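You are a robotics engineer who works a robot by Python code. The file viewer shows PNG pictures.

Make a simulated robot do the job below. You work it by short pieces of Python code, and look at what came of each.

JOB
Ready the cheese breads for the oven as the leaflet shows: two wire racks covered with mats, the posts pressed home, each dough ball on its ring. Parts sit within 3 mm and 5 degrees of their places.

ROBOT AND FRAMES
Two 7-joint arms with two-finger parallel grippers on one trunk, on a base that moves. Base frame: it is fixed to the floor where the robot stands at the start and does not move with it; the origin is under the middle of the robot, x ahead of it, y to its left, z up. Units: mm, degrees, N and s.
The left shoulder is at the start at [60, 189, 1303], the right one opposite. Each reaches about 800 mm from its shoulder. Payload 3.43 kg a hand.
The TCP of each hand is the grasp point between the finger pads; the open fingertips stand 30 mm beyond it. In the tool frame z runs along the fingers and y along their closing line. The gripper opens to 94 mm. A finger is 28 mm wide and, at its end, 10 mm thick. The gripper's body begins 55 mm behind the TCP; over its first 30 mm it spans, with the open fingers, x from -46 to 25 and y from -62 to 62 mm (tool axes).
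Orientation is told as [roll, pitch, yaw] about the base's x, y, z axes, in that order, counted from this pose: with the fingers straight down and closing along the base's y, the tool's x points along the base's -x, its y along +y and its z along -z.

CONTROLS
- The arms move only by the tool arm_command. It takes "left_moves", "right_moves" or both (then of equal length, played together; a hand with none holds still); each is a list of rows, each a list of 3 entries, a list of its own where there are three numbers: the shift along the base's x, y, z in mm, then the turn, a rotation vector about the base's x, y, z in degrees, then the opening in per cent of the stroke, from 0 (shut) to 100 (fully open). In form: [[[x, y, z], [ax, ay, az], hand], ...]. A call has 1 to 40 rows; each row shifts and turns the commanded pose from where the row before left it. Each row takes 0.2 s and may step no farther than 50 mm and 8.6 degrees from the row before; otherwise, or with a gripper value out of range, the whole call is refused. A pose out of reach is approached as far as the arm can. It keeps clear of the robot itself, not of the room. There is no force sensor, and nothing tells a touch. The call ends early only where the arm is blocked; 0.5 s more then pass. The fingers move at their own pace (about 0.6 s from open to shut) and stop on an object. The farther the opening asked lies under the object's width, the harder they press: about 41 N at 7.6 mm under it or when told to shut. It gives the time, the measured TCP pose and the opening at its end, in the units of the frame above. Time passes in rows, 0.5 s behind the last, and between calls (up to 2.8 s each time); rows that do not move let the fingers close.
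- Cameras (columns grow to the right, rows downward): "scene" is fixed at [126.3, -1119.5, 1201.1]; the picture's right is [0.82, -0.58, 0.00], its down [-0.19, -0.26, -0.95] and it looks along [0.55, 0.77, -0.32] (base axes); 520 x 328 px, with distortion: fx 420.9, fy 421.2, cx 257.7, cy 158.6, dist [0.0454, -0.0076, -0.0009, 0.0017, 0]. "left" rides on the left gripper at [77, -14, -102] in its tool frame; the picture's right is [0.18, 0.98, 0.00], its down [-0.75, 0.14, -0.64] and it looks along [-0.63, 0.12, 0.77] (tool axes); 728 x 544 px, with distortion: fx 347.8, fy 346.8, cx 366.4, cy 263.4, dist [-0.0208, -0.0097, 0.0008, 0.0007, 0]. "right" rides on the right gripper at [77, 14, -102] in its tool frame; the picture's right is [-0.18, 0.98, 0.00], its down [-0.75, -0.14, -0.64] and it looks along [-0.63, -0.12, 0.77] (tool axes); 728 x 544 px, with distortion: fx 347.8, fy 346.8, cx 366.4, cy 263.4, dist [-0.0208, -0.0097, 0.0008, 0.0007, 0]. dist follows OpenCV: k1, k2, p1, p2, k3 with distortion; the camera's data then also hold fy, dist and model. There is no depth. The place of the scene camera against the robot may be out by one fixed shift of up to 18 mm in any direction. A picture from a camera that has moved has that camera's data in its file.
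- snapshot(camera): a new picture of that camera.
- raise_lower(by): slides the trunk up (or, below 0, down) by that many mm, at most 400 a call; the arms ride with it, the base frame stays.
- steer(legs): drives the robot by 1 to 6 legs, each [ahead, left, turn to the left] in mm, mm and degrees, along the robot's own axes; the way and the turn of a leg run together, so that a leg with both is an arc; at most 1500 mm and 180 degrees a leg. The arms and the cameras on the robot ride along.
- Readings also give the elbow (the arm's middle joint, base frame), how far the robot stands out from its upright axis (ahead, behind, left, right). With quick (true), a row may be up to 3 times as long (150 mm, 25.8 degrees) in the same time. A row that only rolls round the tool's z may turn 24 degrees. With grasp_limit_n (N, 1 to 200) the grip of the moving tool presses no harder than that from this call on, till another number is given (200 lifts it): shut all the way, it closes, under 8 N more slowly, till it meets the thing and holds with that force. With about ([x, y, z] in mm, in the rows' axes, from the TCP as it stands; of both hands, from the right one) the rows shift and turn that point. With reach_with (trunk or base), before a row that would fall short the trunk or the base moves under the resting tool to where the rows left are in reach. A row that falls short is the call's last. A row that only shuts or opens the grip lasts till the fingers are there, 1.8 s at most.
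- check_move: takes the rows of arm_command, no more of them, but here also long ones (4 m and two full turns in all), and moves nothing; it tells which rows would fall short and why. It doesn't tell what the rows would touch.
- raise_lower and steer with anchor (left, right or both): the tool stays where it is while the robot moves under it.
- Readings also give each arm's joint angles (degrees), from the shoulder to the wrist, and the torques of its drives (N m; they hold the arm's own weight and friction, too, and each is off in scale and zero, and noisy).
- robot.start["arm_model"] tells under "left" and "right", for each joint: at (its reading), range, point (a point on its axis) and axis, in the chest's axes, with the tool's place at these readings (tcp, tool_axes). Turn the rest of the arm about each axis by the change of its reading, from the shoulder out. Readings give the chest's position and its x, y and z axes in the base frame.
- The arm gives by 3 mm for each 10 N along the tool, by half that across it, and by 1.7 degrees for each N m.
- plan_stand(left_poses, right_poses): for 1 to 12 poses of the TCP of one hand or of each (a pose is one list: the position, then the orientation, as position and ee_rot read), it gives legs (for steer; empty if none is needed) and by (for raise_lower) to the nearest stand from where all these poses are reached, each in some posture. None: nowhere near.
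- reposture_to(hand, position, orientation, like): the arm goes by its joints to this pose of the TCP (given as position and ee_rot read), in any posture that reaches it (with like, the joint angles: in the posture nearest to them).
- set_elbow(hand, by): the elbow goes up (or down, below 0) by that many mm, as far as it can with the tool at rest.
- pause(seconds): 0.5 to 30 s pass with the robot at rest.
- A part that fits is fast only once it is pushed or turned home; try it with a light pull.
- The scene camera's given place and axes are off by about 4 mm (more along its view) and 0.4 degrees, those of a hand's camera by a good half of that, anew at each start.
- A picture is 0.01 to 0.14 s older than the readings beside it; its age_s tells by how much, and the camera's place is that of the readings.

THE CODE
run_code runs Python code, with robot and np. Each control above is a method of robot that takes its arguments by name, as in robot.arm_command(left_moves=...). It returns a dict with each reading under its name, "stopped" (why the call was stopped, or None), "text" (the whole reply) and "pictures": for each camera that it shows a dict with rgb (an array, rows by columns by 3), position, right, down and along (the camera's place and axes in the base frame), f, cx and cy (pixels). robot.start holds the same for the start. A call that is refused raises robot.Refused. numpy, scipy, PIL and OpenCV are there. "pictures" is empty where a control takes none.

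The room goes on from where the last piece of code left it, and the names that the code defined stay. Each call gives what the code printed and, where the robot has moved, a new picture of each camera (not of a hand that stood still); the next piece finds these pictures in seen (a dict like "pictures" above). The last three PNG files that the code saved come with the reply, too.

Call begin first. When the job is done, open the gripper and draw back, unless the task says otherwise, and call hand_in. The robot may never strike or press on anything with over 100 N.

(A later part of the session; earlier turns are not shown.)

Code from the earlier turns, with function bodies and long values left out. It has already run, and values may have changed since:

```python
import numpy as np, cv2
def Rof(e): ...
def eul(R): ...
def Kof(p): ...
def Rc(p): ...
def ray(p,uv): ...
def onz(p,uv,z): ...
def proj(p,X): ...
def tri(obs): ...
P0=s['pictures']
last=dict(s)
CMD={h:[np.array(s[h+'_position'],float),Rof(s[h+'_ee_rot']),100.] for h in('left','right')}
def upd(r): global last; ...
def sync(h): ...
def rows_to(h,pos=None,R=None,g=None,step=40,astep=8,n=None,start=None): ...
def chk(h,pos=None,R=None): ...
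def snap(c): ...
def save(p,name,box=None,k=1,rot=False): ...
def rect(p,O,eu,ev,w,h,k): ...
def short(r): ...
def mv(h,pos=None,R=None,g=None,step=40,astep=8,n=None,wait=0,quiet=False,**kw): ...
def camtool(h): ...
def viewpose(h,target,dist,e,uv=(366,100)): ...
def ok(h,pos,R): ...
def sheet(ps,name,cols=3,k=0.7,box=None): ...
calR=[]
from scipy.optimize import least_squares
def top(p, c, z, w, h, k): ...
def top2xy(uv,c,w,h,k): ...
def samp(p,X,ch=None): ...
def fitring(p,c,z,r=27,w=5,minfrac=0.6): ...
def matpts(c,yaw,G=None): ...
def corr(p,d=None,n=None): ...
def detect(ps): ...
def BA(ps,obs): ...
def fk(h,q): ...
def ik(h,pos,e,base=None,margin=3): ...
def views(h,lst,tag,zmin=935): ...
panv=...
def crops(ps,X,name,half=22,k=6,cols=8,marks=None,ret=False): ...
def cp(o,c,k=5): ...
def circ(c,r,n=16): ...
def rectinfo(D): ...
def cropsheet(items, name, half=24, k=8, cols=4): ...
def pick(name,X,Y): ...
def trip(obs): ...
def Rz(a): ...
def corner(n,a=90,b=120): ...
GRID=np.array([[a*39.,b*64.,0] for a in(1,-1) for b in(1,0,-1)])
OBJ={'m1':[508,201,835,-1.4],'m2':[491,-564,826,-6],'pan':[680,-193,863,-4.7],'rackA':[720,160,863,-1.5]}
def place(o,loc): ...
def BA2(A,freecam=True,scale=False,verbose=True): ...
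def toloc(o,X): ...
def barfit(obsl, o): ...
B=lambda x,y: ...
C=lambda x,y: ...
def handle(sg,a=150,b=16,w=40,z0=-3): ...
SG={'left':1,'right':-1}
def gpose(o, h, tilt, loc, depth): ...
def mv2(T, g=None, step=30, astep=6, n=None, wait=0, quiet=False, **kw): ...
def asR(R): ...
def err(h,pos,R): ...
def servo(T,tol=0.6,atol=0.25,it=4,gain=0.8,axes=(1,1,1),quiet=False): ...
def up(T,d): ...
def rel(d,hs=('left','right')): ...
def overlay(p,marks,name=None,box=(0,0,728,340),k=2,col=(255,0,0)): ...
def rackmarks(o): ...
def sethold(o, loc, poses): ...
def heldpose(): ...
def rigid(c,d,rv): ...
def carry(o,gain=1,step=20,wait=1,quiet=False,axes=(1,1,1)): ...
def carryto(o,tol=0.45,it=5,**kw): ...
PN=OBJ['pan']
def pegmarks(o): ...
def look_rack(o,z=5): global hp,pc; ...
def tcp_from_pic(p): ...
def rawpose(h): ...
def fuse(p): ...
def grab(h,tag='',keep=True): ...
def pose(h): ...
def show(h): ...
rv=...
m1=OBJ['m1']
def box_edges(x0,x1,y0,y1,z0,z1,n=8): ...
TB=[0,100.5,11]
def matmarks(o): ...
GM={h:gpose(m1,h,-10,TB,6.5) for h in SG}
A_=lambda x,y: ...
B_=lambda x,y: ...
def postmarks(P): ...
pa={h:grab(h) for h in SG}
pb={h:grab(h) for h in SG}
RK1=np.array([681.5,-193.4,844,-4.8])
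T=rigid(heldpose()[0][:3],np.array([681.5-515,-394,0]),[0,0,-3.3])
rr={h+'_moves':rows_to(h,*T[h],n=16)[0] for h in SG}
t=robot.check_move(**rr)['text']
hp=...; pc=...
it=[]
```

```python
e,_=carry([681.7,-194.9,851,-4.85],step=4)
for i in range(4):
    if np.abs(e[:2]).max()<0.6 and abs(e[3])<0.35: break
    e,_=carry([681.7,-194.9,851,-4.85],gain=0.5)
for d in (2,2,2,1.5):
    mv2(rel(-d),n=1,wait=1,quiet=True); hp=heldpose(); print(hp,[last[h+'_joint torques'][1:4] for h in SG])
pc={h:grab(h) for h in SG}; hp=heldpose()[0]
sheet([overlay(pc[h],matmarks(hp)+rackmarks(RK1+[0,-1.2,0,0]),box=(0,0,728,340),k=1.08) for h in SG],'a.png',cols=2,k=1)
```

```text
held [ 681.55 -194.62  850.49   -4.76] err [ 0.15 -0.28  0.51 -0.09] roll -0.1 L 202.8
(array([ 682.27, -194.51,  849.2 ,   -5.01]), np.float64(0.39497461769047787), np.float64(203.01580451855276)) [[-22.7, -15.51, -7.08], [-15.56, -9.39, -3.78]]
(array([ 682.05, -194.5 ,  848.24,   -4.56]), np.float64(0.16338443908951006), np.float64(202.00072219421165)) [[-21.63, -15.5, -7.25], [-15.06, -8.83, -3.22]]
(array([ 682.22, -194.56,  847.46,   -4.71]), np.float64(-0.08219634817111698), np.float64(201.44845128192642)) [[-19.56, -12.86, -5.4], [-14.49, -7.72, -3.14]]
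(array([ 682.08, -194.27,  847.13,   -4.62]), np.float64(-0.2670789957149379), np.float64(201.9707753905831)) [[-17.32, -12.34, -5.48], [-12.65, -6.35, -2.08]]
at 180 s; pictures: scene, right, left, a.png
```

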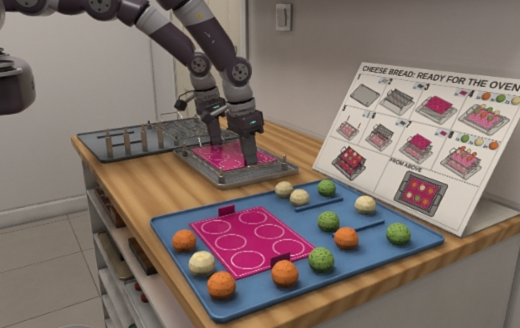

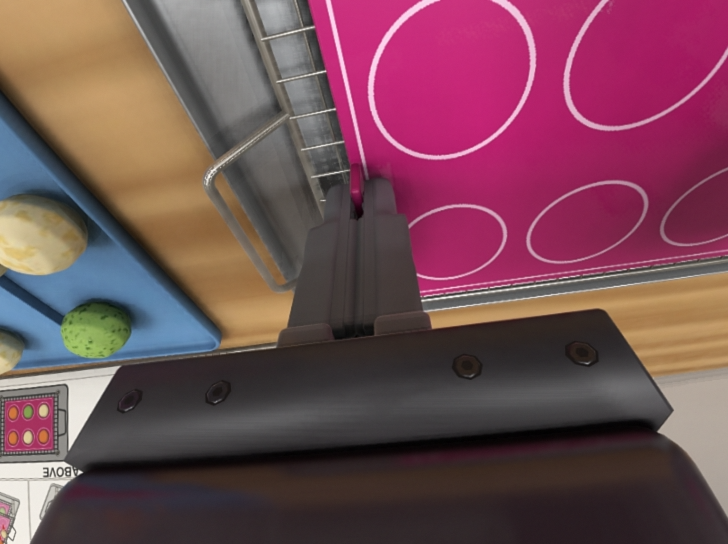

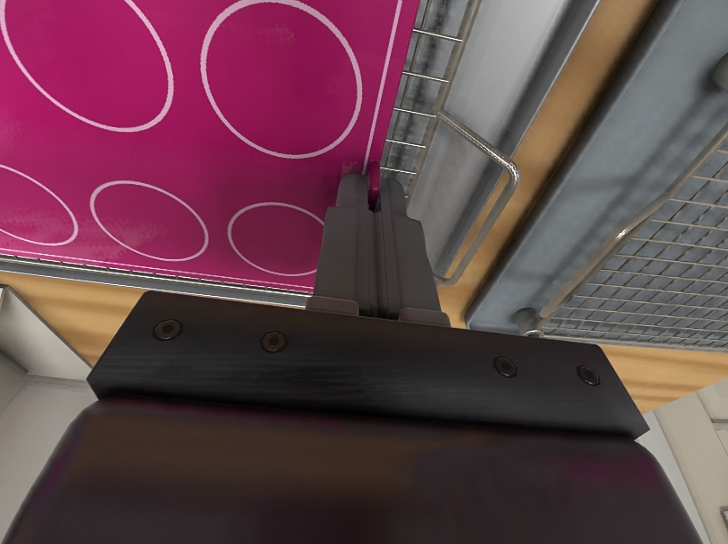

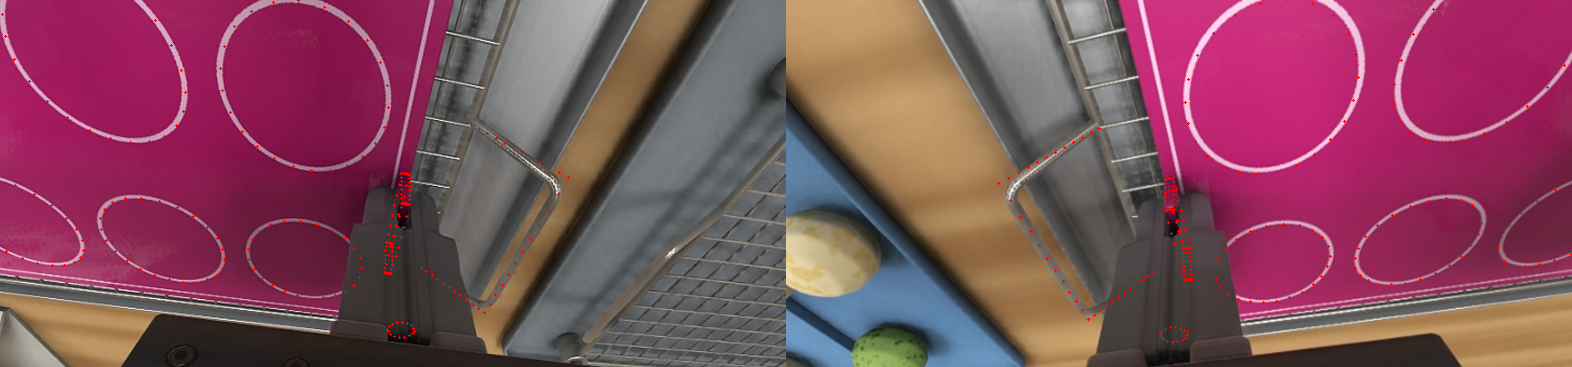

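```python
mv2(rel(3),n=1,wait=1,quiet=True); print(heldpose())
mv2(rel(0),g=16,n=1,wait=2,quiet=True); print(heldpose())
mv2(rel(30),step=10,quiet=True)
mv2(rel(90),quiet=True)
mv('left',[540,180,1030],[0,-5,-3],g=100,quiet=True)
CMD['right'][2]=100.
mvw=views('right',[([0,-5,-4],340,(380,130),[670,-193,845]),([0,-5,-4],240,(366,80),place(PN,corner('NR'))),([0,-5,-4],240,(366,80),place(PN,corner('NL'))),([0,-15,-4],260,(366,100),[740,-193,845])],'mA')
OBJ['mA']=np.array([682,-194.4,847.5,-4.7])
def ringobs(p,name,minfrac=0.7):
    q=corr(p);out=[]
    for g in GRID:
        c=place(OBJ[name],g); f=fitring(q,c,c[2],r=26.3,minfrac=minfrac)
        if f: out.append((p,name,g,proj(q,f[0]),0.15))
    return out
A=sum([ringobs(p,'mA') for p in mvw],[]); print(len(A))
f=BA2(A,freecam=False)
it=[]
for p,n in((mvw[1],'NR'),(mvw[2],'NL'),(mvw[0],'NR'),(mvw[0],'NL'),(mvw[1],'FR'),(mvw[2],'FL'),(mvw[3],'FR'),(mvw[3],'FL')):
    it.append((p,place(PN,corner(n))-[0,0,10],rackmarks(RK1+[0,-1.2,0,0])+pegmarks(PN)))
cropsheet(it,'a.png',half=24,k=8)
save(top(corr(mvw[0]),[681,-193],847,320,230,4),'b.png')
```

```text
(array([ 682.3 , -194.62,  847.2 ,   -4.7 ]), np.float64(-0.22532136309917683), np.float64(201.25187132895928))
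(array([ 682.4 , -192.86,  845.92,   -4.86]), np.float64(0.0929845570849579), np.float64(200.11285250020615))
18
mA [ 680.25 -193.62  848.09   -4.89] +- [0.27 0.25 0.29 0.05]
res 0.28 max 0.6 pose noise [0.51 0.33 0.61 0.03 0.04 0.03]
at 193 s; pictures: scene, right, left, a.png, b.png
```

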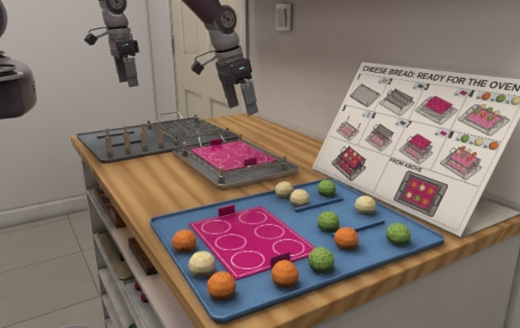

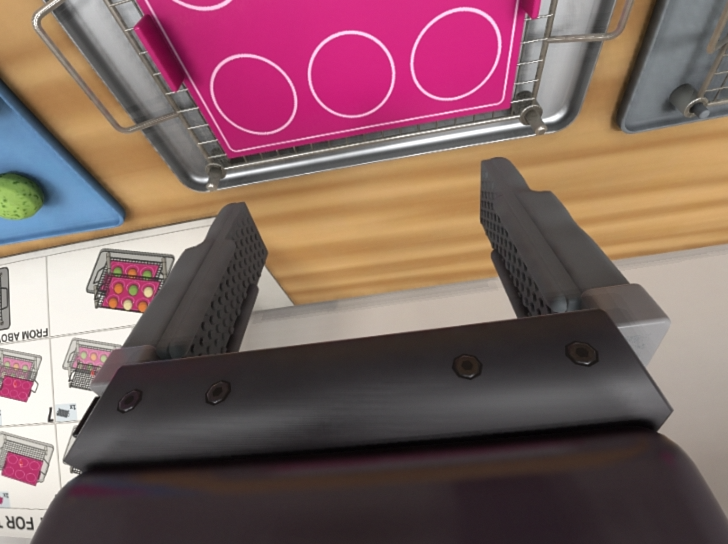

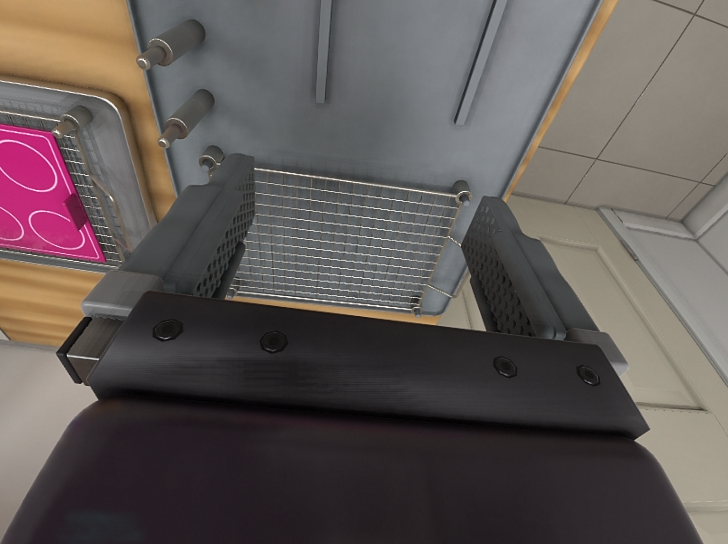

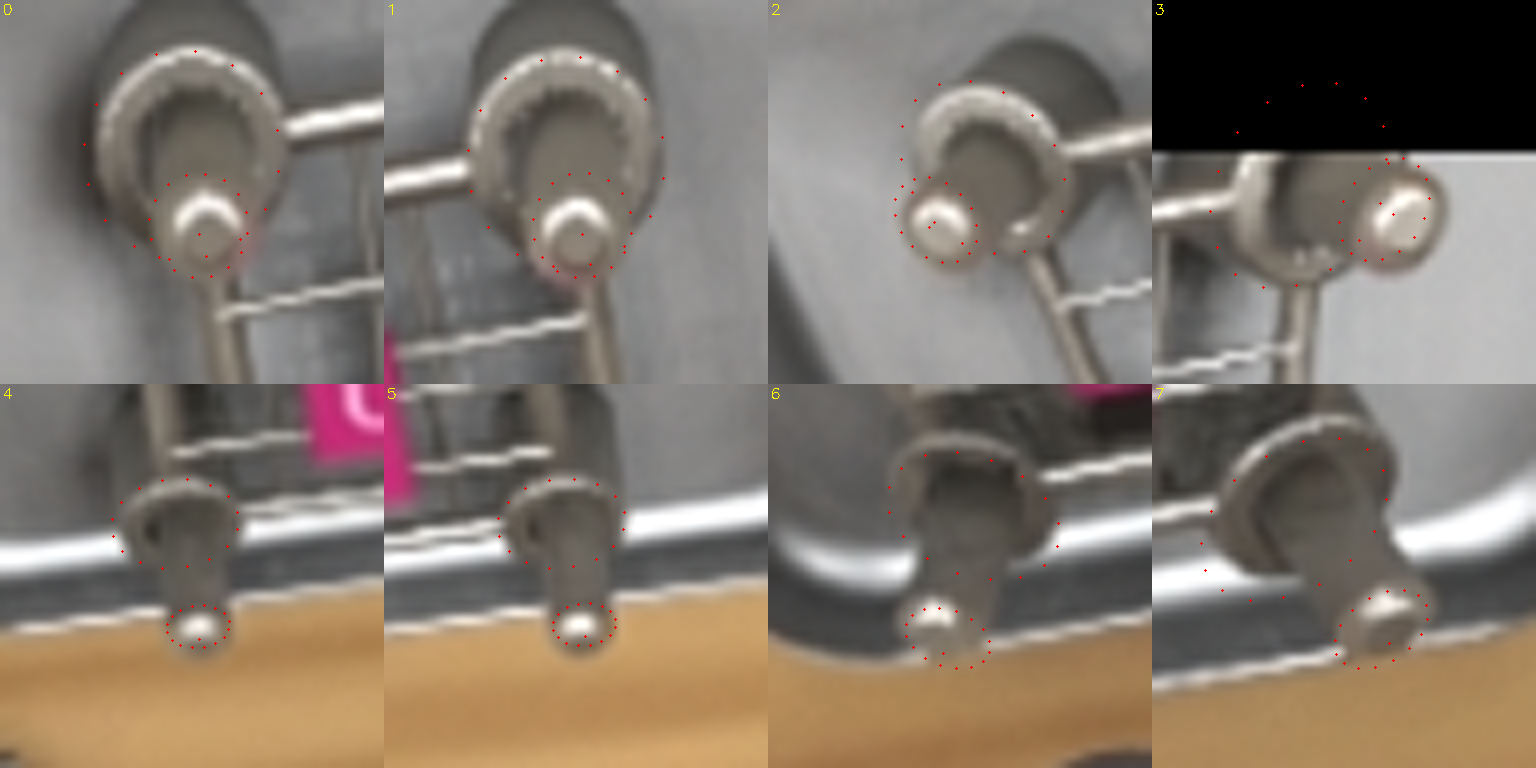

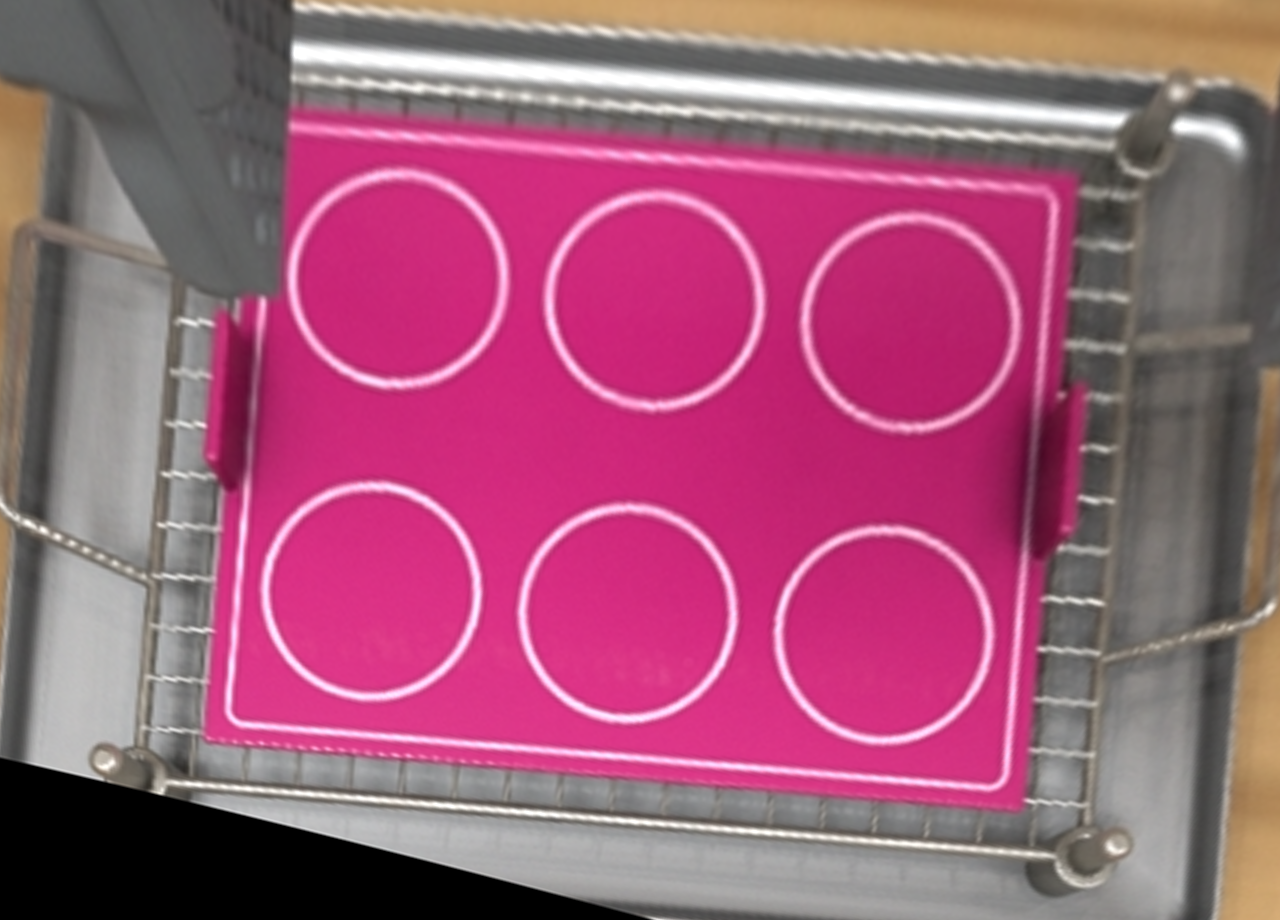

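```python
OBJ['rk1']=RK1.copy()
B1=list(A)
for n,xy in(('NR',(206,238)),('NL',(578,242)),('NR',(938,228)),('NL',(1406,222)),('FR',(932,642)),('FL',(1391,633))):
    p,uv=pick('a.png',*xy); B1.append((p,'pan',corner(n),uv,0.35))
for n,xy in(('NR',(190,147)),('NL',(565,150)),('NR',(993,172)),('FR',(975,500)),('FL',(1306,498))):
    p,uv=pick('a.png',*xy); B1.append((p,'rk1',corner(n),uv,0.4))
pan0=OBJ['pan'].copy()
f=BA2(B1,freecam=False)
print('mat-pan',toloc(OBJ['pan'],OBJ['mA'][:3]),'mat-rack',toloc(OBJ['rk1'],OBJ['mA'][:3]))
bv=views('right',[([0,-10,-5],360,(366,120),[690,-580,840]),([0,-10,-5],260,(366,110),[690,-490,840]),([0,-20,-15],300,(366,110),[680,-660,840])],'balls')
sheet([top(corr(bv[0]),[680,-570],841,380,230,2),top(corr(calR[1]),[480,-570],841,380,230,2),top(corr(bv[1]),[680,-570],841,380,230,2),top(corr(calR[7]),[480,-570],841,380,230,2)],'a.png',cols=2,k=1)
```

```text
mA [ 680.25 -193.6   848.03   -4.89] +- [0.27 0.24 0.28 0.05]
pan [ 680.91 -193.16  865.13   -4.8 ] +- [0.29 0.26 0.39 0.05]
rk1 [ 680.55 -193.7   844.69   -4.73] +- [0.32 0.28 0.48 0.06]
res 0.5 max 1.4 pose noise [0.5  0.34 0.56 0.03 0.05 0.03]
mat-pan [ -0.62  -0.5  -17.1 ] mat-rack [-0.3   0.07  3.35]
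right hand would fall short: row 9, 10 (row 9: joint 6 at its end (1 is at the shoulder); short by 8.0 mm and 0.0 degrees; the last pose is in reach with the trunk moved by 100.0 mm; with reach_with the robot looks for a place fro
skip [0, -10, -5] [ 619.55 -568.11 1072.71]
at 198 s; pictures: scene, right, a.png
```

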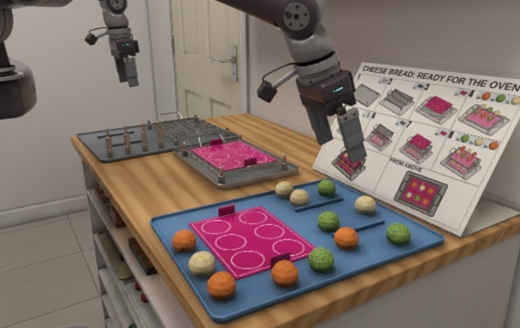

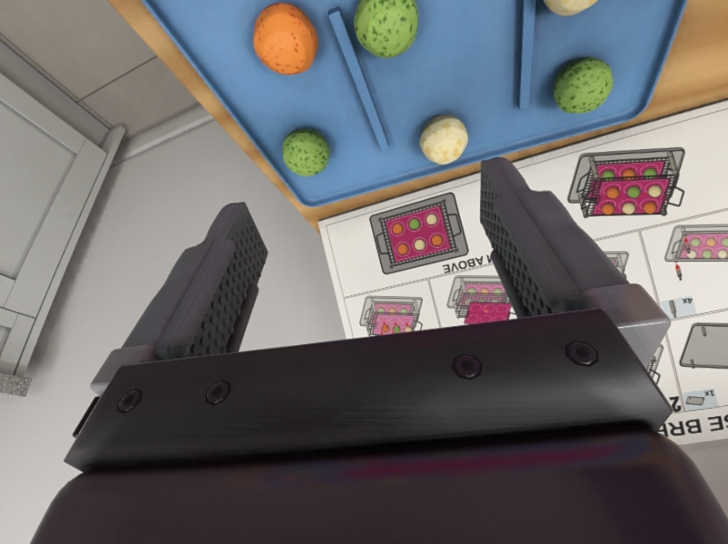

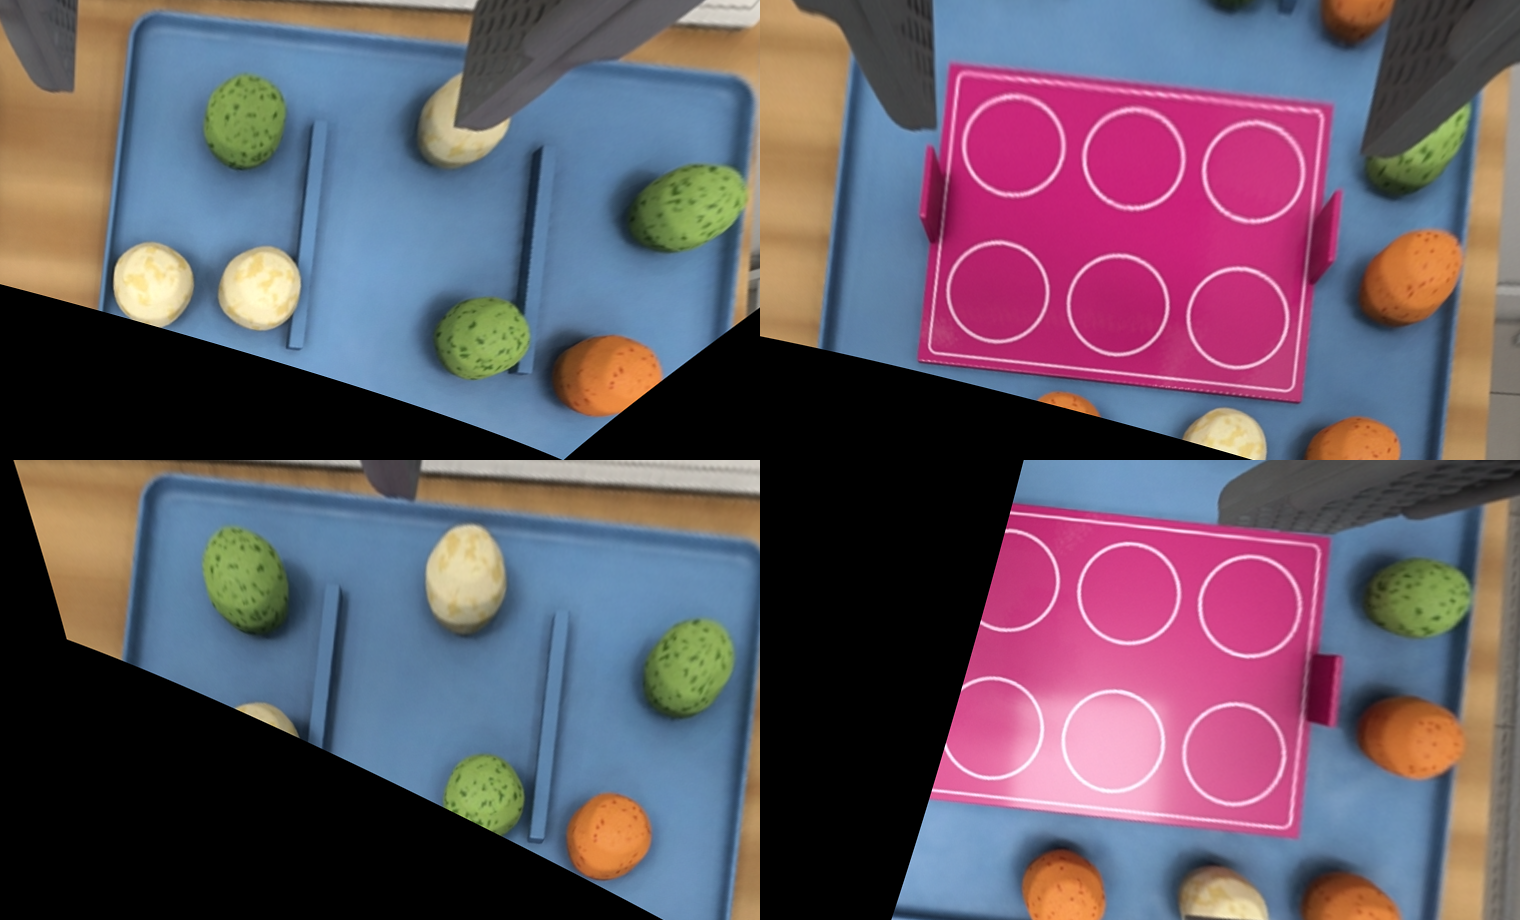

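```python
def balledges(p,c,r=19,w=6,n=72):
    q=corr(p); v=np.array(c)-q['position']; D=np.linalg.norm(v); v/=D
    cc=Rc(q)@v
    if cc[2]<0.55: return np.zeros((0,2))
    a=np.cross(v,[1,0.01,0]);a/=np.linalg.norm(a);b=np.cross(v,a)
    th=np.linspace(0,2*np.pi,n,endpoint=False); rr=np.arange(r-w,r+w+.01,0.2)*D/np.sqrt(D*D-r*r)
    X=np.array(c)+(np.cos(th)[:,None,None]*a+np.sin(th)[:,None,None]*b)*rr[None,:,None]
    S=samp(q,X); m=(S[...,1]-S[...,2])/(S[...,1]+S[...,2]+20); out=[]
    for i in range(n):
        if np.isnan(m[i]).any(): continue
        mi=np.median(m[i,:10])
        if mi<0.03: continue
        neg=np.where(m[i]<-0.05)[0]
        if len(neg)==0: continue
        j=neg[0]
        if j<8 or j>len(rr)-8: continue
        pos=np.where(m[i,:j]>0.02)[0]
        if len(pos)==0 or (j-pos[-1])*0.2>D/347*3.5: continue
        k=max(3,int(round(D/347*2.2/0.2))); j0=(j+pos[-1])//2
        lo,hi=max(0,j0-k),min(len(rr)-1,j0+k)
        d=S[i,hi]-S[i,lo]
        if np.linalg.norm(d)<20: continue
        f=np.clip((S[i,lo:hi+1]-S[i,lo])@d/(d@d),0,1)
        e=lo+np.trapezoid(1-f) if hasattr(np,'trapezoid') else lo+np.trapz(1-f)
        Xe=X[i,0]+(X[i,1]-X[i,0])*e
        out.append(proj(q,Xe))
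    return np.array(out).reshape(-1,2)
def fitball(ps,c,r=19,z=None,rfix=None,minpts=20,w=7):
    c=np.array(c,float)
    for it in range(3):
        E=[(corr(p),balledges(p,c,r,w if it==0 else 4)) for p in ps]; E=[(q,e,ray(q,e)) for q,e in E if len(e)>=minpts]
        if not E: return None
        def res(x):
            o=[np.linalg.norm(np.cross(x[:3]-q['position'],d),axis=1)-x[3] for q,e,d in E]
            return np.r_[np.concatenate(o),(x[2]-z)*30 if z is not None else 0,(x[3]-rfix)*30 if rfix is not None else (x[3]-19)*0.05]
        f=least_squares(res,[*c,r],loss='soft_l1',f_scale=0.7); c=f.x[:3]; r=f.x[3]
    return dict(c=c,r=r,n=[len(e) for q,e,d in E],sd=f.fun[:-2].std(),E=E)
BALL={'gA':(734,-502),'cA':(653,-456.5),'cB':(651,-509.5),'cC':(735,-612),'gB':(691,-723),'gC':(626,-621.5),'oA':(607.5,-684),'gD':(526.5,-709),'oB':(456.5,-705.5),'oC':(380,-531),'cD':(372,-611),'oD':(368,-677)}
BF={}
p0r=dict(P0['right'],h='right')
for n,xy in BALL.items():
    f=fitball(calR+bv+panv[:2]+[p0r],[*xy,841]); BF[n]=f
    print(n,f['c'],round(f['r'],2),f['n'],round(f['sd'],2))
def sil(p,c,r,n=40):
    q=corr(p); v=np.array(c)-q['position']; D=np.linalg.norm(v); v/=D
    a=np.cross(v,[1,0.01,0]);a/=np.linalg.norm(a);b=np.cross(v,a); t=np.linspace(0,2*np.pi,n,endpoint=False)[:,None]
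    return c+(np.cos(t)*a+np.sin(t)*b)*r*D/np.sqrt(D*D-r*r)
cropsheet([(p,BF[n]['c'],[sil(p,BF[n]['c'],BF[n]['r'])]) for p,n in((bv[0],'cA'),(bv[0],'cB'),(bv[0],'gA'),(bv[1],'cC'),(panv[1],'cA'),(panv[1],'gA'),(calR[7],'oB'),(calR[7],'gD'))],'a.png',half=48,k=4)
```

```text
gA [ 735.12 -502.58  839.23] 20.42 [40, 49, 72, 72, 72, 72, 72, 72, 72, 72, 44] 0.55
cA [ 653.52 -456.52  839.85] 19.9 [24, 36, 55, 72, 72, 58, 63, 63, 68] 0.64
cB [ 650.97 -509.99  840.46] 19.92 [72, 67, 72, 72, 40, 72, 72, 72, 61, 64, 63] 0.63
cC [ 735.58 -612.35  840.65] 19.78 [33, 49, 43, 58, 37, 41, 51, 72, 72, 72, 43] 0.87
gB [ 691.95 -724.09  839.11] 20.42 [62, 72, 63, 72, 22, 26, 69, 61, 72, 59] 0.62
gC [ 626.65 -621.5   839.03] 20.36 [70, 72, 72, 46, 72, 20, 72, 72, 72, 48, 62] 0.72
oA [ 607.93 -684.3   839.21] 20.11 [45, 61, 72, 72, 72, 72, 54, 64, 49] 0.62
gD [ 526.54 -708.6   838.84] 20.33 [51, 42, 62, 60, 60, 65, 62] 0.52
oB [ 457.02 -705.9   838.67] 20.2 [72, 64, 56, 46, 39, 57, 38] 0.51
oC [ 378.04 -531.47  839.94] 20.2 [31, 71, 26, 64, 72] 0.58
cD [ 369.75 -611.16  839.85] 20.07 [36, 27, 71, 41, 72] 0.63
oD [ 366.08 -676.59  838.45] 20.19 [50, 72, 60, 72] 0.45
at 198 s; pictures: a.png
```

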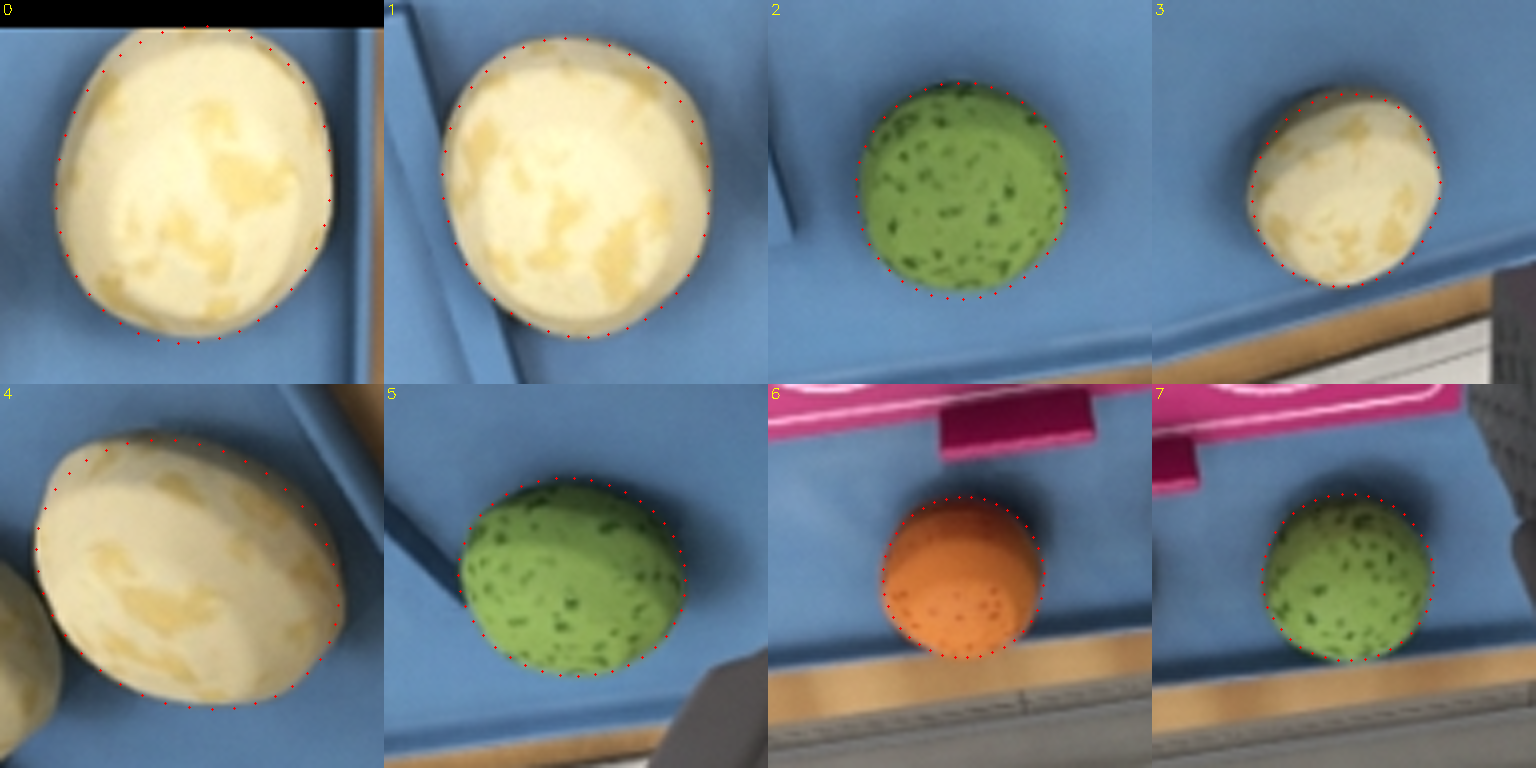

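```python
# finger profile from a closed-finger picture
p=pb['right']; q=corr(p); t,R=tcp_from_pic(p)
def ontool(uv,x=14):
    d=R.T@ray(q,uv)[0]; o=R.T@(q['position']-t); return o+d*(x-o[0])/d[0]
for uv in[(328,190),(392,184),(324,224),(396,214),(308,231),(406,215),(289,328),(421,312),(355,210),(360,335)]: print(uv,ontool(uv))
def gridim(im,c,w,h,k,st=20):
    im=im.copy()
    for x in range(int((c[0]-h/2)//st+1)*st,int(c[0]+h/2),st):
        v=int((c[0]+h/2-x)*k); cv2.line(im,(0,v),(8,v),(255,255,0),1); cv2.putText(im,str(x),(10,v+4),0,0.4,(255,255,0),1)
    for y in range(int((c[1]-w/2)//st+1)*st,int(c[1]+w/2),st):
        u=int((c[1]+w/2-y)*k); cv2.line(im,(u,0),(u,8),(255,255,0),1); cv2.putText(im,str(y),(u-18,20),0,0.4,(255,255,0),1)
    return im
sheet([gridim(top(corr(p_),[680,-590],832,380,220,3.6),[680,-590],380,220,3.6) for p_ in (bv[0],bv[1])],'a.png',cols=1,k=1)
mv('right',[560,-400,1020],[0,-10,-10],quiet=True)
mv('left',[500,200,1030],[0,-5,-3],quiet=True)
r=upd(robot.steer(legs=[[0,-190,0]])); sync('left'); sync('right'); print(last['robot x, y, heading'],r['stopped'])
```

```text
(328, 190) [ 14.   -11.2   24.57]
(392, 184) [14.   13.75 20.47]
(324, 224) [ 14.   -10.52   0.32]
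(396, 214) [14.   13.8  -0.67]
(308, 231) [ 14.   -15.75  -2.4 ]
(406, 215) [14.   16.94 -2.21]
(289, 328) [ 14.   -15.09 -43.7 ]
(421, 312) [ 14.    16.62 -43.9 ]
(355, 210) [14.  -0.   6.1]
(360, 335) [ 14.     2.41 -48.4 ]
[97.2, -199.1, -2.8] None
at 202 s; pictures: scene, right, left, a.png
```

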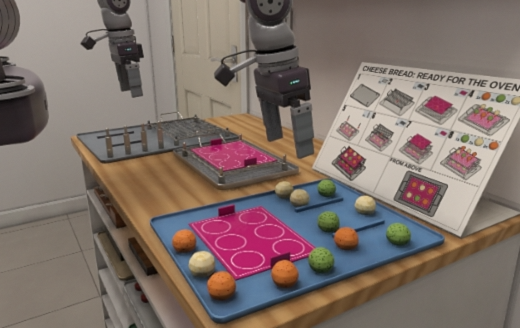

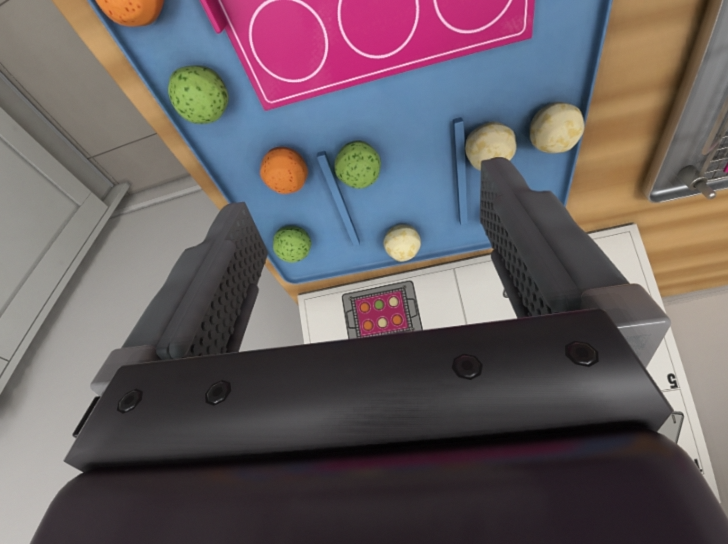

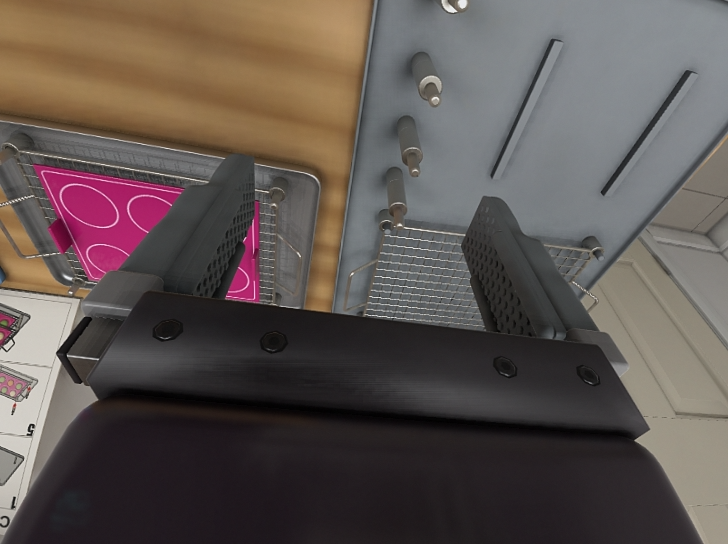

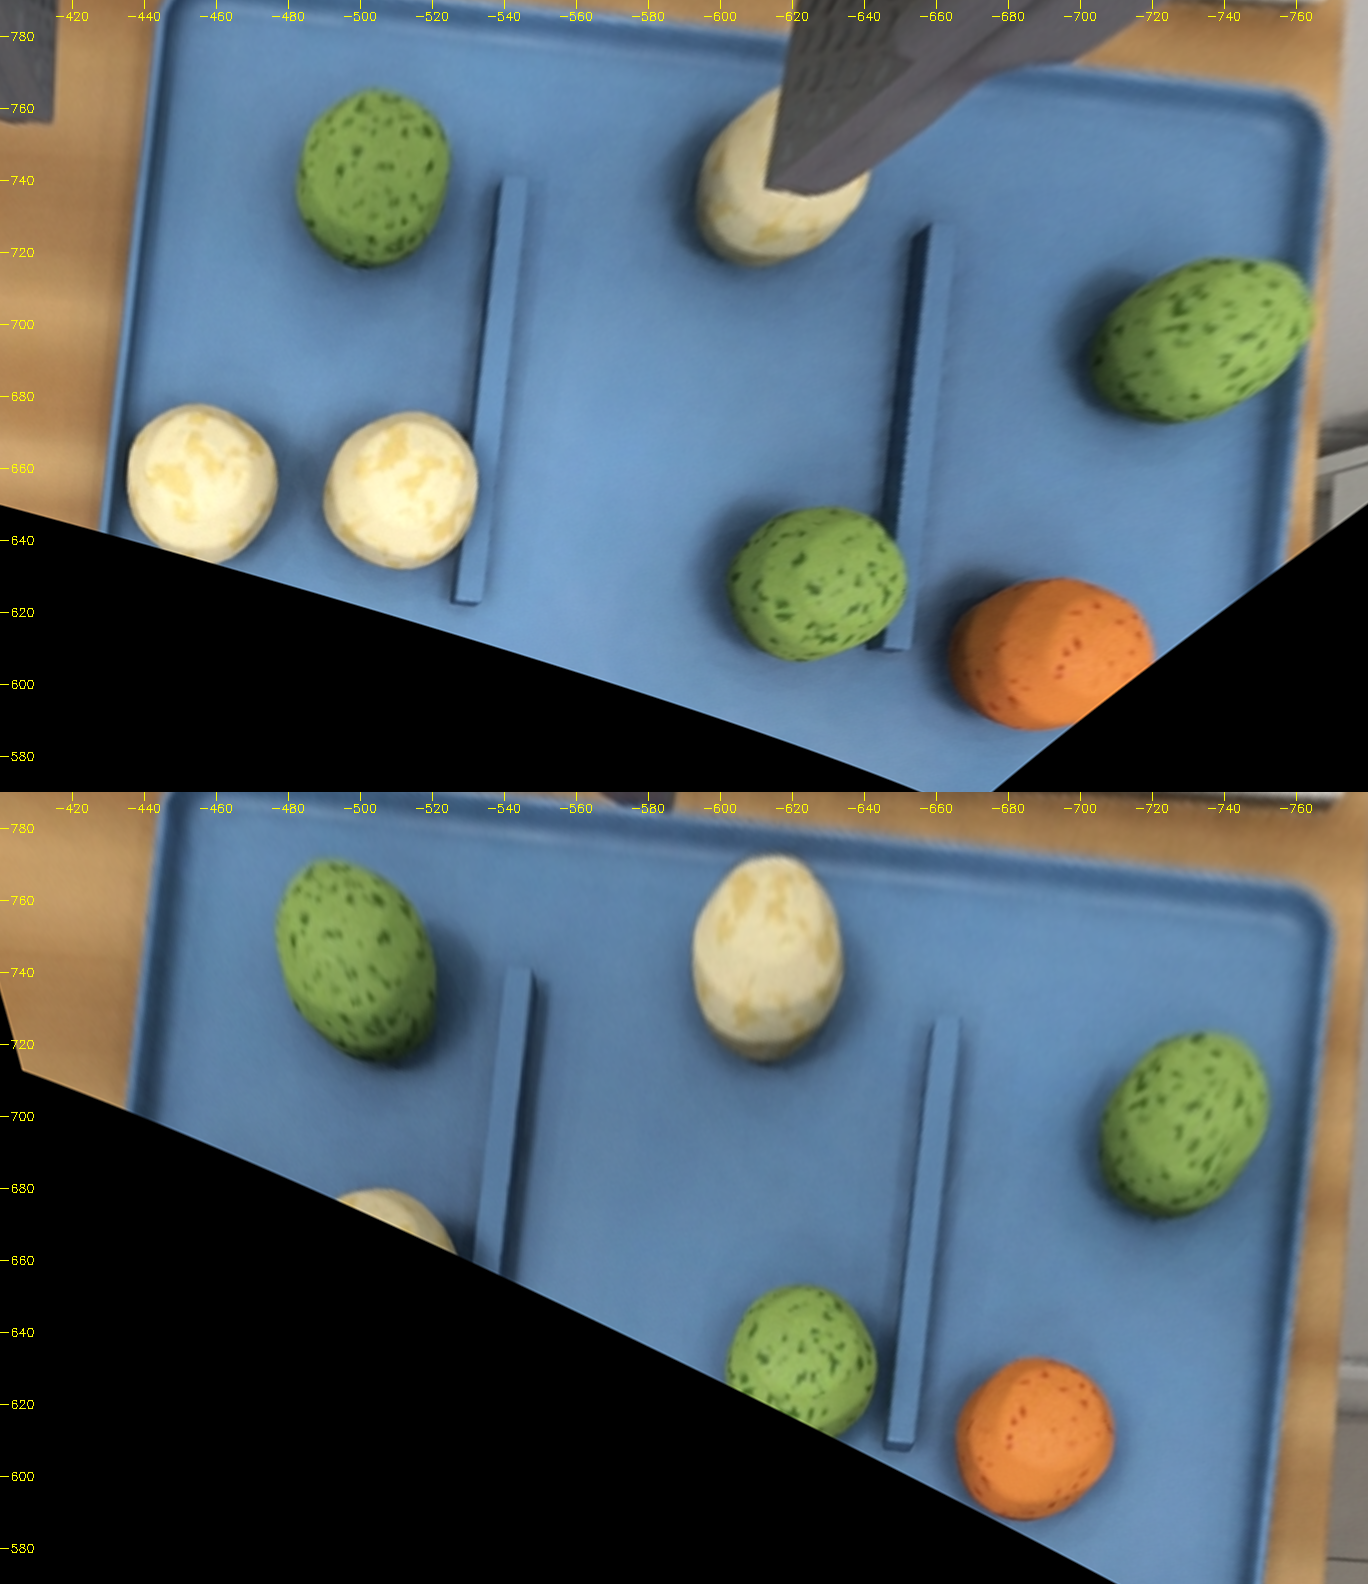

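```python
ZT=824.5
def fingerpts(op):
    P=[]
    for sg in(1,-1):
        for z in np.r_[30,26,20,12,4,0,-8,-20,-35]:
            th=10.5 if z>2 else 15.5
            for y in(op/2,op/2+th/2,op/2+th):
                for x in(-14,-7,0,7,14): P.append((x,sg*y,z))
    return np.array(P)
SEG=[((622,-529),(740,-543),3.6,832.5),((610,-649),(727,-662),3.6,832.5),((380,-401),(790,-447),4,834),((790,-447),(760,-766),4,834),((760,-766),(340,-724),4,834),((340,-724),(375,-400),4,834)]
def segd(P,a,b,w,zt):
    a=np.array(a,float);b=np.array(b,float);t=np.clip((P[:,:2]-a)@(b-a)/((b-a)@(b-a)),0,1)
    d=np.linalg.norm(P[:,:2]-a-t[:,None]*(b-a),axis=1)-w; dz=P[:,2]-zt
    return np.where((d<0)&(dz<0),np.maximum(d,dz),np.hypot(np.clip(d,0,None),np.clip(dz,0,None)))
LEFT=set(BALL); MAT2=True
def bpose(c,yaw,tilt,zs):
    # ball centre c on the tool axis; lowest finger corner 3 mm over the surface zs
    R=Rz(yaw)@Rof([0,tilt,0]); t=np.radians(abs(tilt))
    depth=(c[2]-(zs+3+14*np.sin(t)))/np.cos(t)
    return np.array(c)-R[:,2]*(30-depth),R
def clearance(n,yaw,tilt,op=50):
    pos,R=bpose([*BF[n]['c'][:2],839.5],yaw,tilt,ZT); P=pos+fingerpts(op)@R.T; d=[]
    for m in LEFT-{n}:
        c=BF[m]['c']; Q=P-c; Q[:,2]=np.clip(Q[:,2],0,None); d.append((np.linalg.norm(Q,axis=1)-20.5).min())
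    d+=[segd(P,*sg).min() for sg in SEG]
    if MAT2:
        for sg in(1,-1): d.append(segd(P,place(OBJ['m2'],[-18,sg*100.5,0])[:2],place(OBJ['m2'],[18,sg*100.5,0])[:2],1.5,846).min())
    return min(d)
def rads(xy,h='right'):
    bx,by,hd=last['robot x, y, heading']; sh=np.array([bx,by])+Rz(hd)[:2,:2]@[60,189*SG[h]]; d=np.array(xy[:2])-sh
    return np.linalg.norm(d),np.degrees(np.arctan2(d[1],d[0]))
for j,g in enumerate(GRID):
    c=place(OBJ['mA'],g)+[0,0,15]; D,a=rads(c)
    print(j,round(D),round(a),[(t,[ik('right',*(lambda P:(P[0]+[0,0,dz],P[1]))(bpose(c,min(a,15),t,848)))[0] for dz in(0,70)]) for t in(-8,-12,-16,-20)])
for n in('cA','cB','gA','gC','gD','oB'):
    print(n,np.round(rads(BF[n]['c'])),[(y,round(clearance(n,y,-15),1)) for y in range(-120,76,15)])
```

```text
0 632 24 [(-8, [19.2, 20.5]), (-12, [4.7, 4.9]), (-16, [0.0, 0.0]), (-20, [0.0, 0.0])]
1 603 19 [(-8, [0.0, 2.2]), (-12, [0.0, 0.0]), (-16, [0.0, 0.0]), (-20, [0.0, 0.0])]
2 581 13 [(-8, [0.0, 0.0]), (-12, [0.0, 0.0]), (-16, [0.0, 0.0]), (-20, [0.0, 0.0])]
3 565 28 [(-8, [0.0, 0.0]), (-12, [0.0, 0.0]), (-16, [0.0, 0.0]), (-20, [0.0, 0.0])]
4 533 22 [(-8, [0.0, 0.0]), (-12, [0.0, 0.0]), (-16, [0.0, 0.0]), (-20, [0.0, 0.0])]
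5 507 16 [(-8, [0.0, 0.0]), (-12, [0.0, 0.0]), (-16, [0.0, 0.0]), (-20, [0.0, 0.0])]
cA [510.  -7.] [(-120, np.float64(-3.9)), (-105, np.float64(3.2)), (-90, np.float64(4.3)), (-75, np.float64(-2.8)), (-60, np.float64(-4.0)), (-45, np.float64(-2.3)), (-30, np.float64(-5.6)), (-15, np.float64(-3.5)), (0, np.float64(-3.7)), (15, np.float64(-4.8)), (30, np.float64(-3.8)), (45, np.float64(-2.9)), (60, np.float64(-1.1)), (75, np.float64(0.7))]
cB [517. -13.] [(-120, np.float64(0.4)), (-105, np.float64(2.2)), (-90, np.float64(2.2)), (-75, np.float64(0.4)), (-60, np.float64(-1.4)), (-45, np.float64(-2.3)), (-30, np.float64(-4.8)), (-15, np.float64(-3.7)), (0, np.float64(-2.5)), (15, np.float64(-5.0)), (30, np.float64(-4.2)), (45, np.float64(-3.2)), (60, np.float64(-3.6)), (75, np.float64(1.4))]
gA [598. -11.] [(-120, np.float64(8.0)), (-105, np.float64(8.4)), (-90, np.float64(8.6)), (-75, np.float64(6.7)), (-60, np.float64(3.1)), (-45, np.float64(2.2)), (-30, np.float64(0.4)), (-15, np.float64(0.4)), (0, np.float64(-0.7)), (15, np.float64(-1.2)), (30, np.float64(0.6)), (45, np.float64(8.1)), (60, np.float64(6.6)), (75, np.float64(7.8))]
gC [531. -26.] [(-120, np.float64(2.2)), (-105, np.float64(5.2)), (-90, np.float64(11.0)), (-75, np.float64(3.9)), (-60, np.float64(2.2)), (-45, np.float64(0.4)), (-30, np.float64(-1.4)), (-15, np.float64(-3.2)), (0, np.float64(-2.2)), (15, np.float64(-2.9)), (30, np.float64(-1.7)), (45, np.float64(-2.1)), (60, np.float64(0.0)), (75, np.float64(8.0))]
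gD [494. -40.] [(-120, np.float64(1.2)), (-105, np.float64(8.6)), (-90, np.float64(10.7)), (-75, np.float64(2.7)), (-60, np.float64(0.7)), (-45, np.float64(-1.1)), (-30, np.float64(-2.9)), (-15, np.float64(-3.6)), (0, np.float64(-2.8)), (15, np.float64(-3.1)), (30, np.float64(-2.5)), (45, np.float64(-2.1)), (60, np.float64(4.1)), (75, np.float64(10.9))]
oB [441. -46.] [(-120, np.float64(0.7)), (-105, np.float64(4.4)), (-90, np.float64(6.5)), (-75, np.float64(0.7)), (-60, np.float64(-1.1)), (-45, np.float64(-2.9)), (-30, np.float64(-3.2)), (-15, np.float64(-3.5)), (0, np.float64(-3.1)), (15, np.float64(-3.8)), (30, np.float64(-2.5)), (45, np.float64(-2.6)), (60, np.float64(-0.2)), (75, np.float64(7.0))]
at 202 s; pictures: none, as the robot has not moved
```

```python
def goto(h,pos,R,g=None,tol=0.6,it=3,step=40,quiet=False):
    if not mv(h,pos,R,g=g,wait=1,quiet=True,step=step): raise RuntimeError('move failed')
    servo({h:(np.array(pos),R)},tol=tol,atol=0.4,it=it,gain=0.7,quiet=quiet)
def travel(h,pos,R,g=None,z=None):
    # level transfer, checked first
    if not ok(h,pos,R): raise RuntimeError('not in reach')
    if not mv(h,pos,R,g=g,quiet=True,step=35): raise RuntimeError('move failed')
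ST={}
def ball_hover(n,yaw,tilt,op=53,zs=ZT,hz=130):
    h='right'; c=np.array([*BF[n]['c'][:2],zs+15]); pos,R=bpose(c,yaw,tilt,zs)
    travel(h,pos+[0,0,hz],R,g=100)
    pv=[grab(h,'b'+n)]
    mv(h,pos+[0,0,55],R,g=75,wait=1,quiet=True); pv.append(grab(h,'b'+n))
    fs=[fitball([p],c,20.1,z=c[2],rfix=20.1,w=6) for p in pv]
    for f in fs: print(' ball seen',None if f is None else (f['c'][:2]-c[:2],f['n'],round(f['sd'],2)))
    cs=[f['c'] for f in fs if f is not None and f['n'][0]>40]
    c2=np.mean(cs+[c],0); c2[2]=c[2]
    if np.linalg.norm(c2-c)>4: raise RuntimeError('ball is elsewhere')
    ST.update(n=n,c=c2,yaw=yaw,tilt=tilt,op=op,zs=zs,pv=pv)
    return pv
pv=ball_hover('gC',-93,-12)
sheet([overlay(p,[sil(p,ST['c'],20.1)],box=(150,0,600,300),k=1.7) for p in pv],'a.png',cols=2,k=1)
```

```text
ball seen (array([-0.04, -0.43]), [72], np.float64(0.49))
 ball seen (array([0.04, 1.93]), [72], np.float64(0.39))
at 207 s; pictures: scene, right, a.png
```

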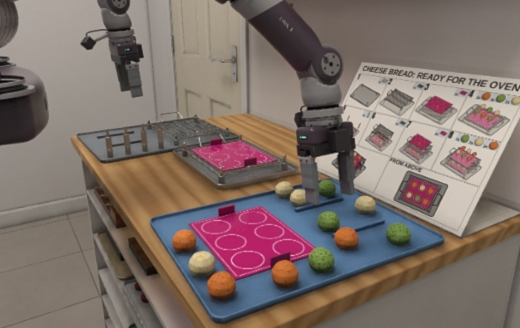

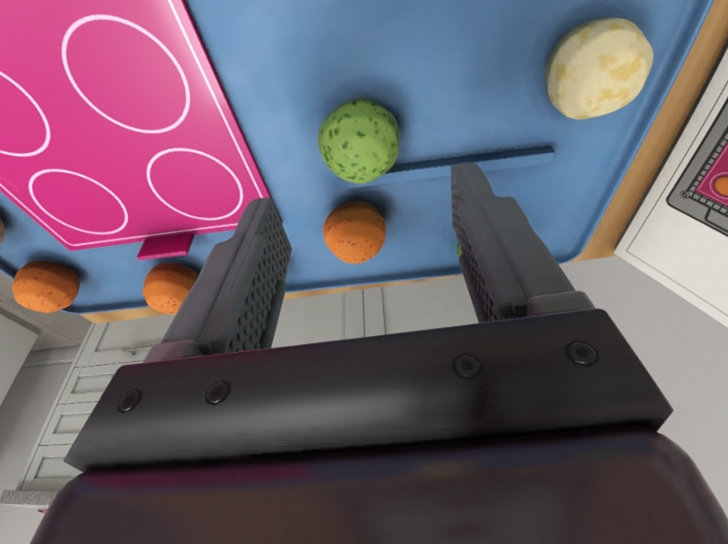

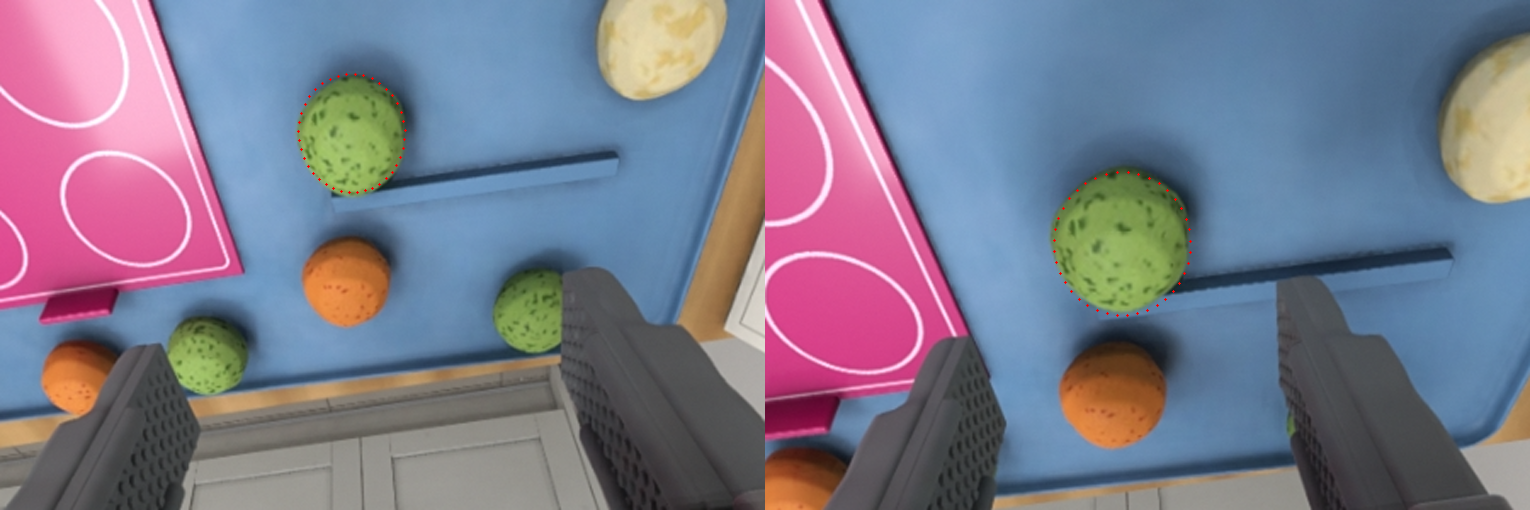

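```python
def ball_pick(N=4):
    h='right'; pos,R=bpose(ST['c'],ST['yaw'],ST['tilt'],ST['zs'])
    goto(h,pos+[0,0,32],R,g=ST['op'],tol=0.9,it=2,quiet=True)
    mv(h,CMD[h][0]-[0,0,31],step=9,wait=1,quiet=True)
    servo({h:(pos,R)},tol=0.8,atol=0.5,it=3,gain=0.7)
    p0=grab(h,'pre')
    mv(h,g=0,n=1,quiet=True,grasp_limit_n=N); mv(h,n=1,wait=2,quiet=True)
    p1=grab(h,'closed'); print('opening',last[h+'_opening'])
    mv(h,CMD[h][0]+[0,0,24],step=8,quiet=True)
    mv(h,CMD[h][0]+[0,0,45],step=20,wait=1,quiet=True)
    p2=grab(h,'held'); print('opening',last[h+'_opening'])
    offs=[fuse(p)[1].T@(ST['c']-fuse(p)[0]) for p in(p0,p1)]
    ST.update(p0=p0,p1=p1,p2=p2,off=np.mean(offs,0)); print('kinematic offset',offs)
    return p0,p1,p2
pp=ball_pick()
def inhand(p,off):
    t,R=tcp_from_pic(p); return t+R@off
sheet([overlay(p,[sil(p,inhand(p,ST['off']*[1,0,1]),20.1)],box=(250,90,480,320),k=2.25) for p in pp],'a.png',cols=3,k=1)
```

```text
right at [ 628.53 -616.4   859.29] err [-1.65 -0.31  0.47] [ 0.4   0.03 -0.14] open 50.0 n 2
opening 38.8
opening 38.8
kinematic offset [array([-0.34, -1.67, 20.33]), array([-0.95, -0.16, 20.11])]
at 215 s; pictures: scene, right, a.png
```

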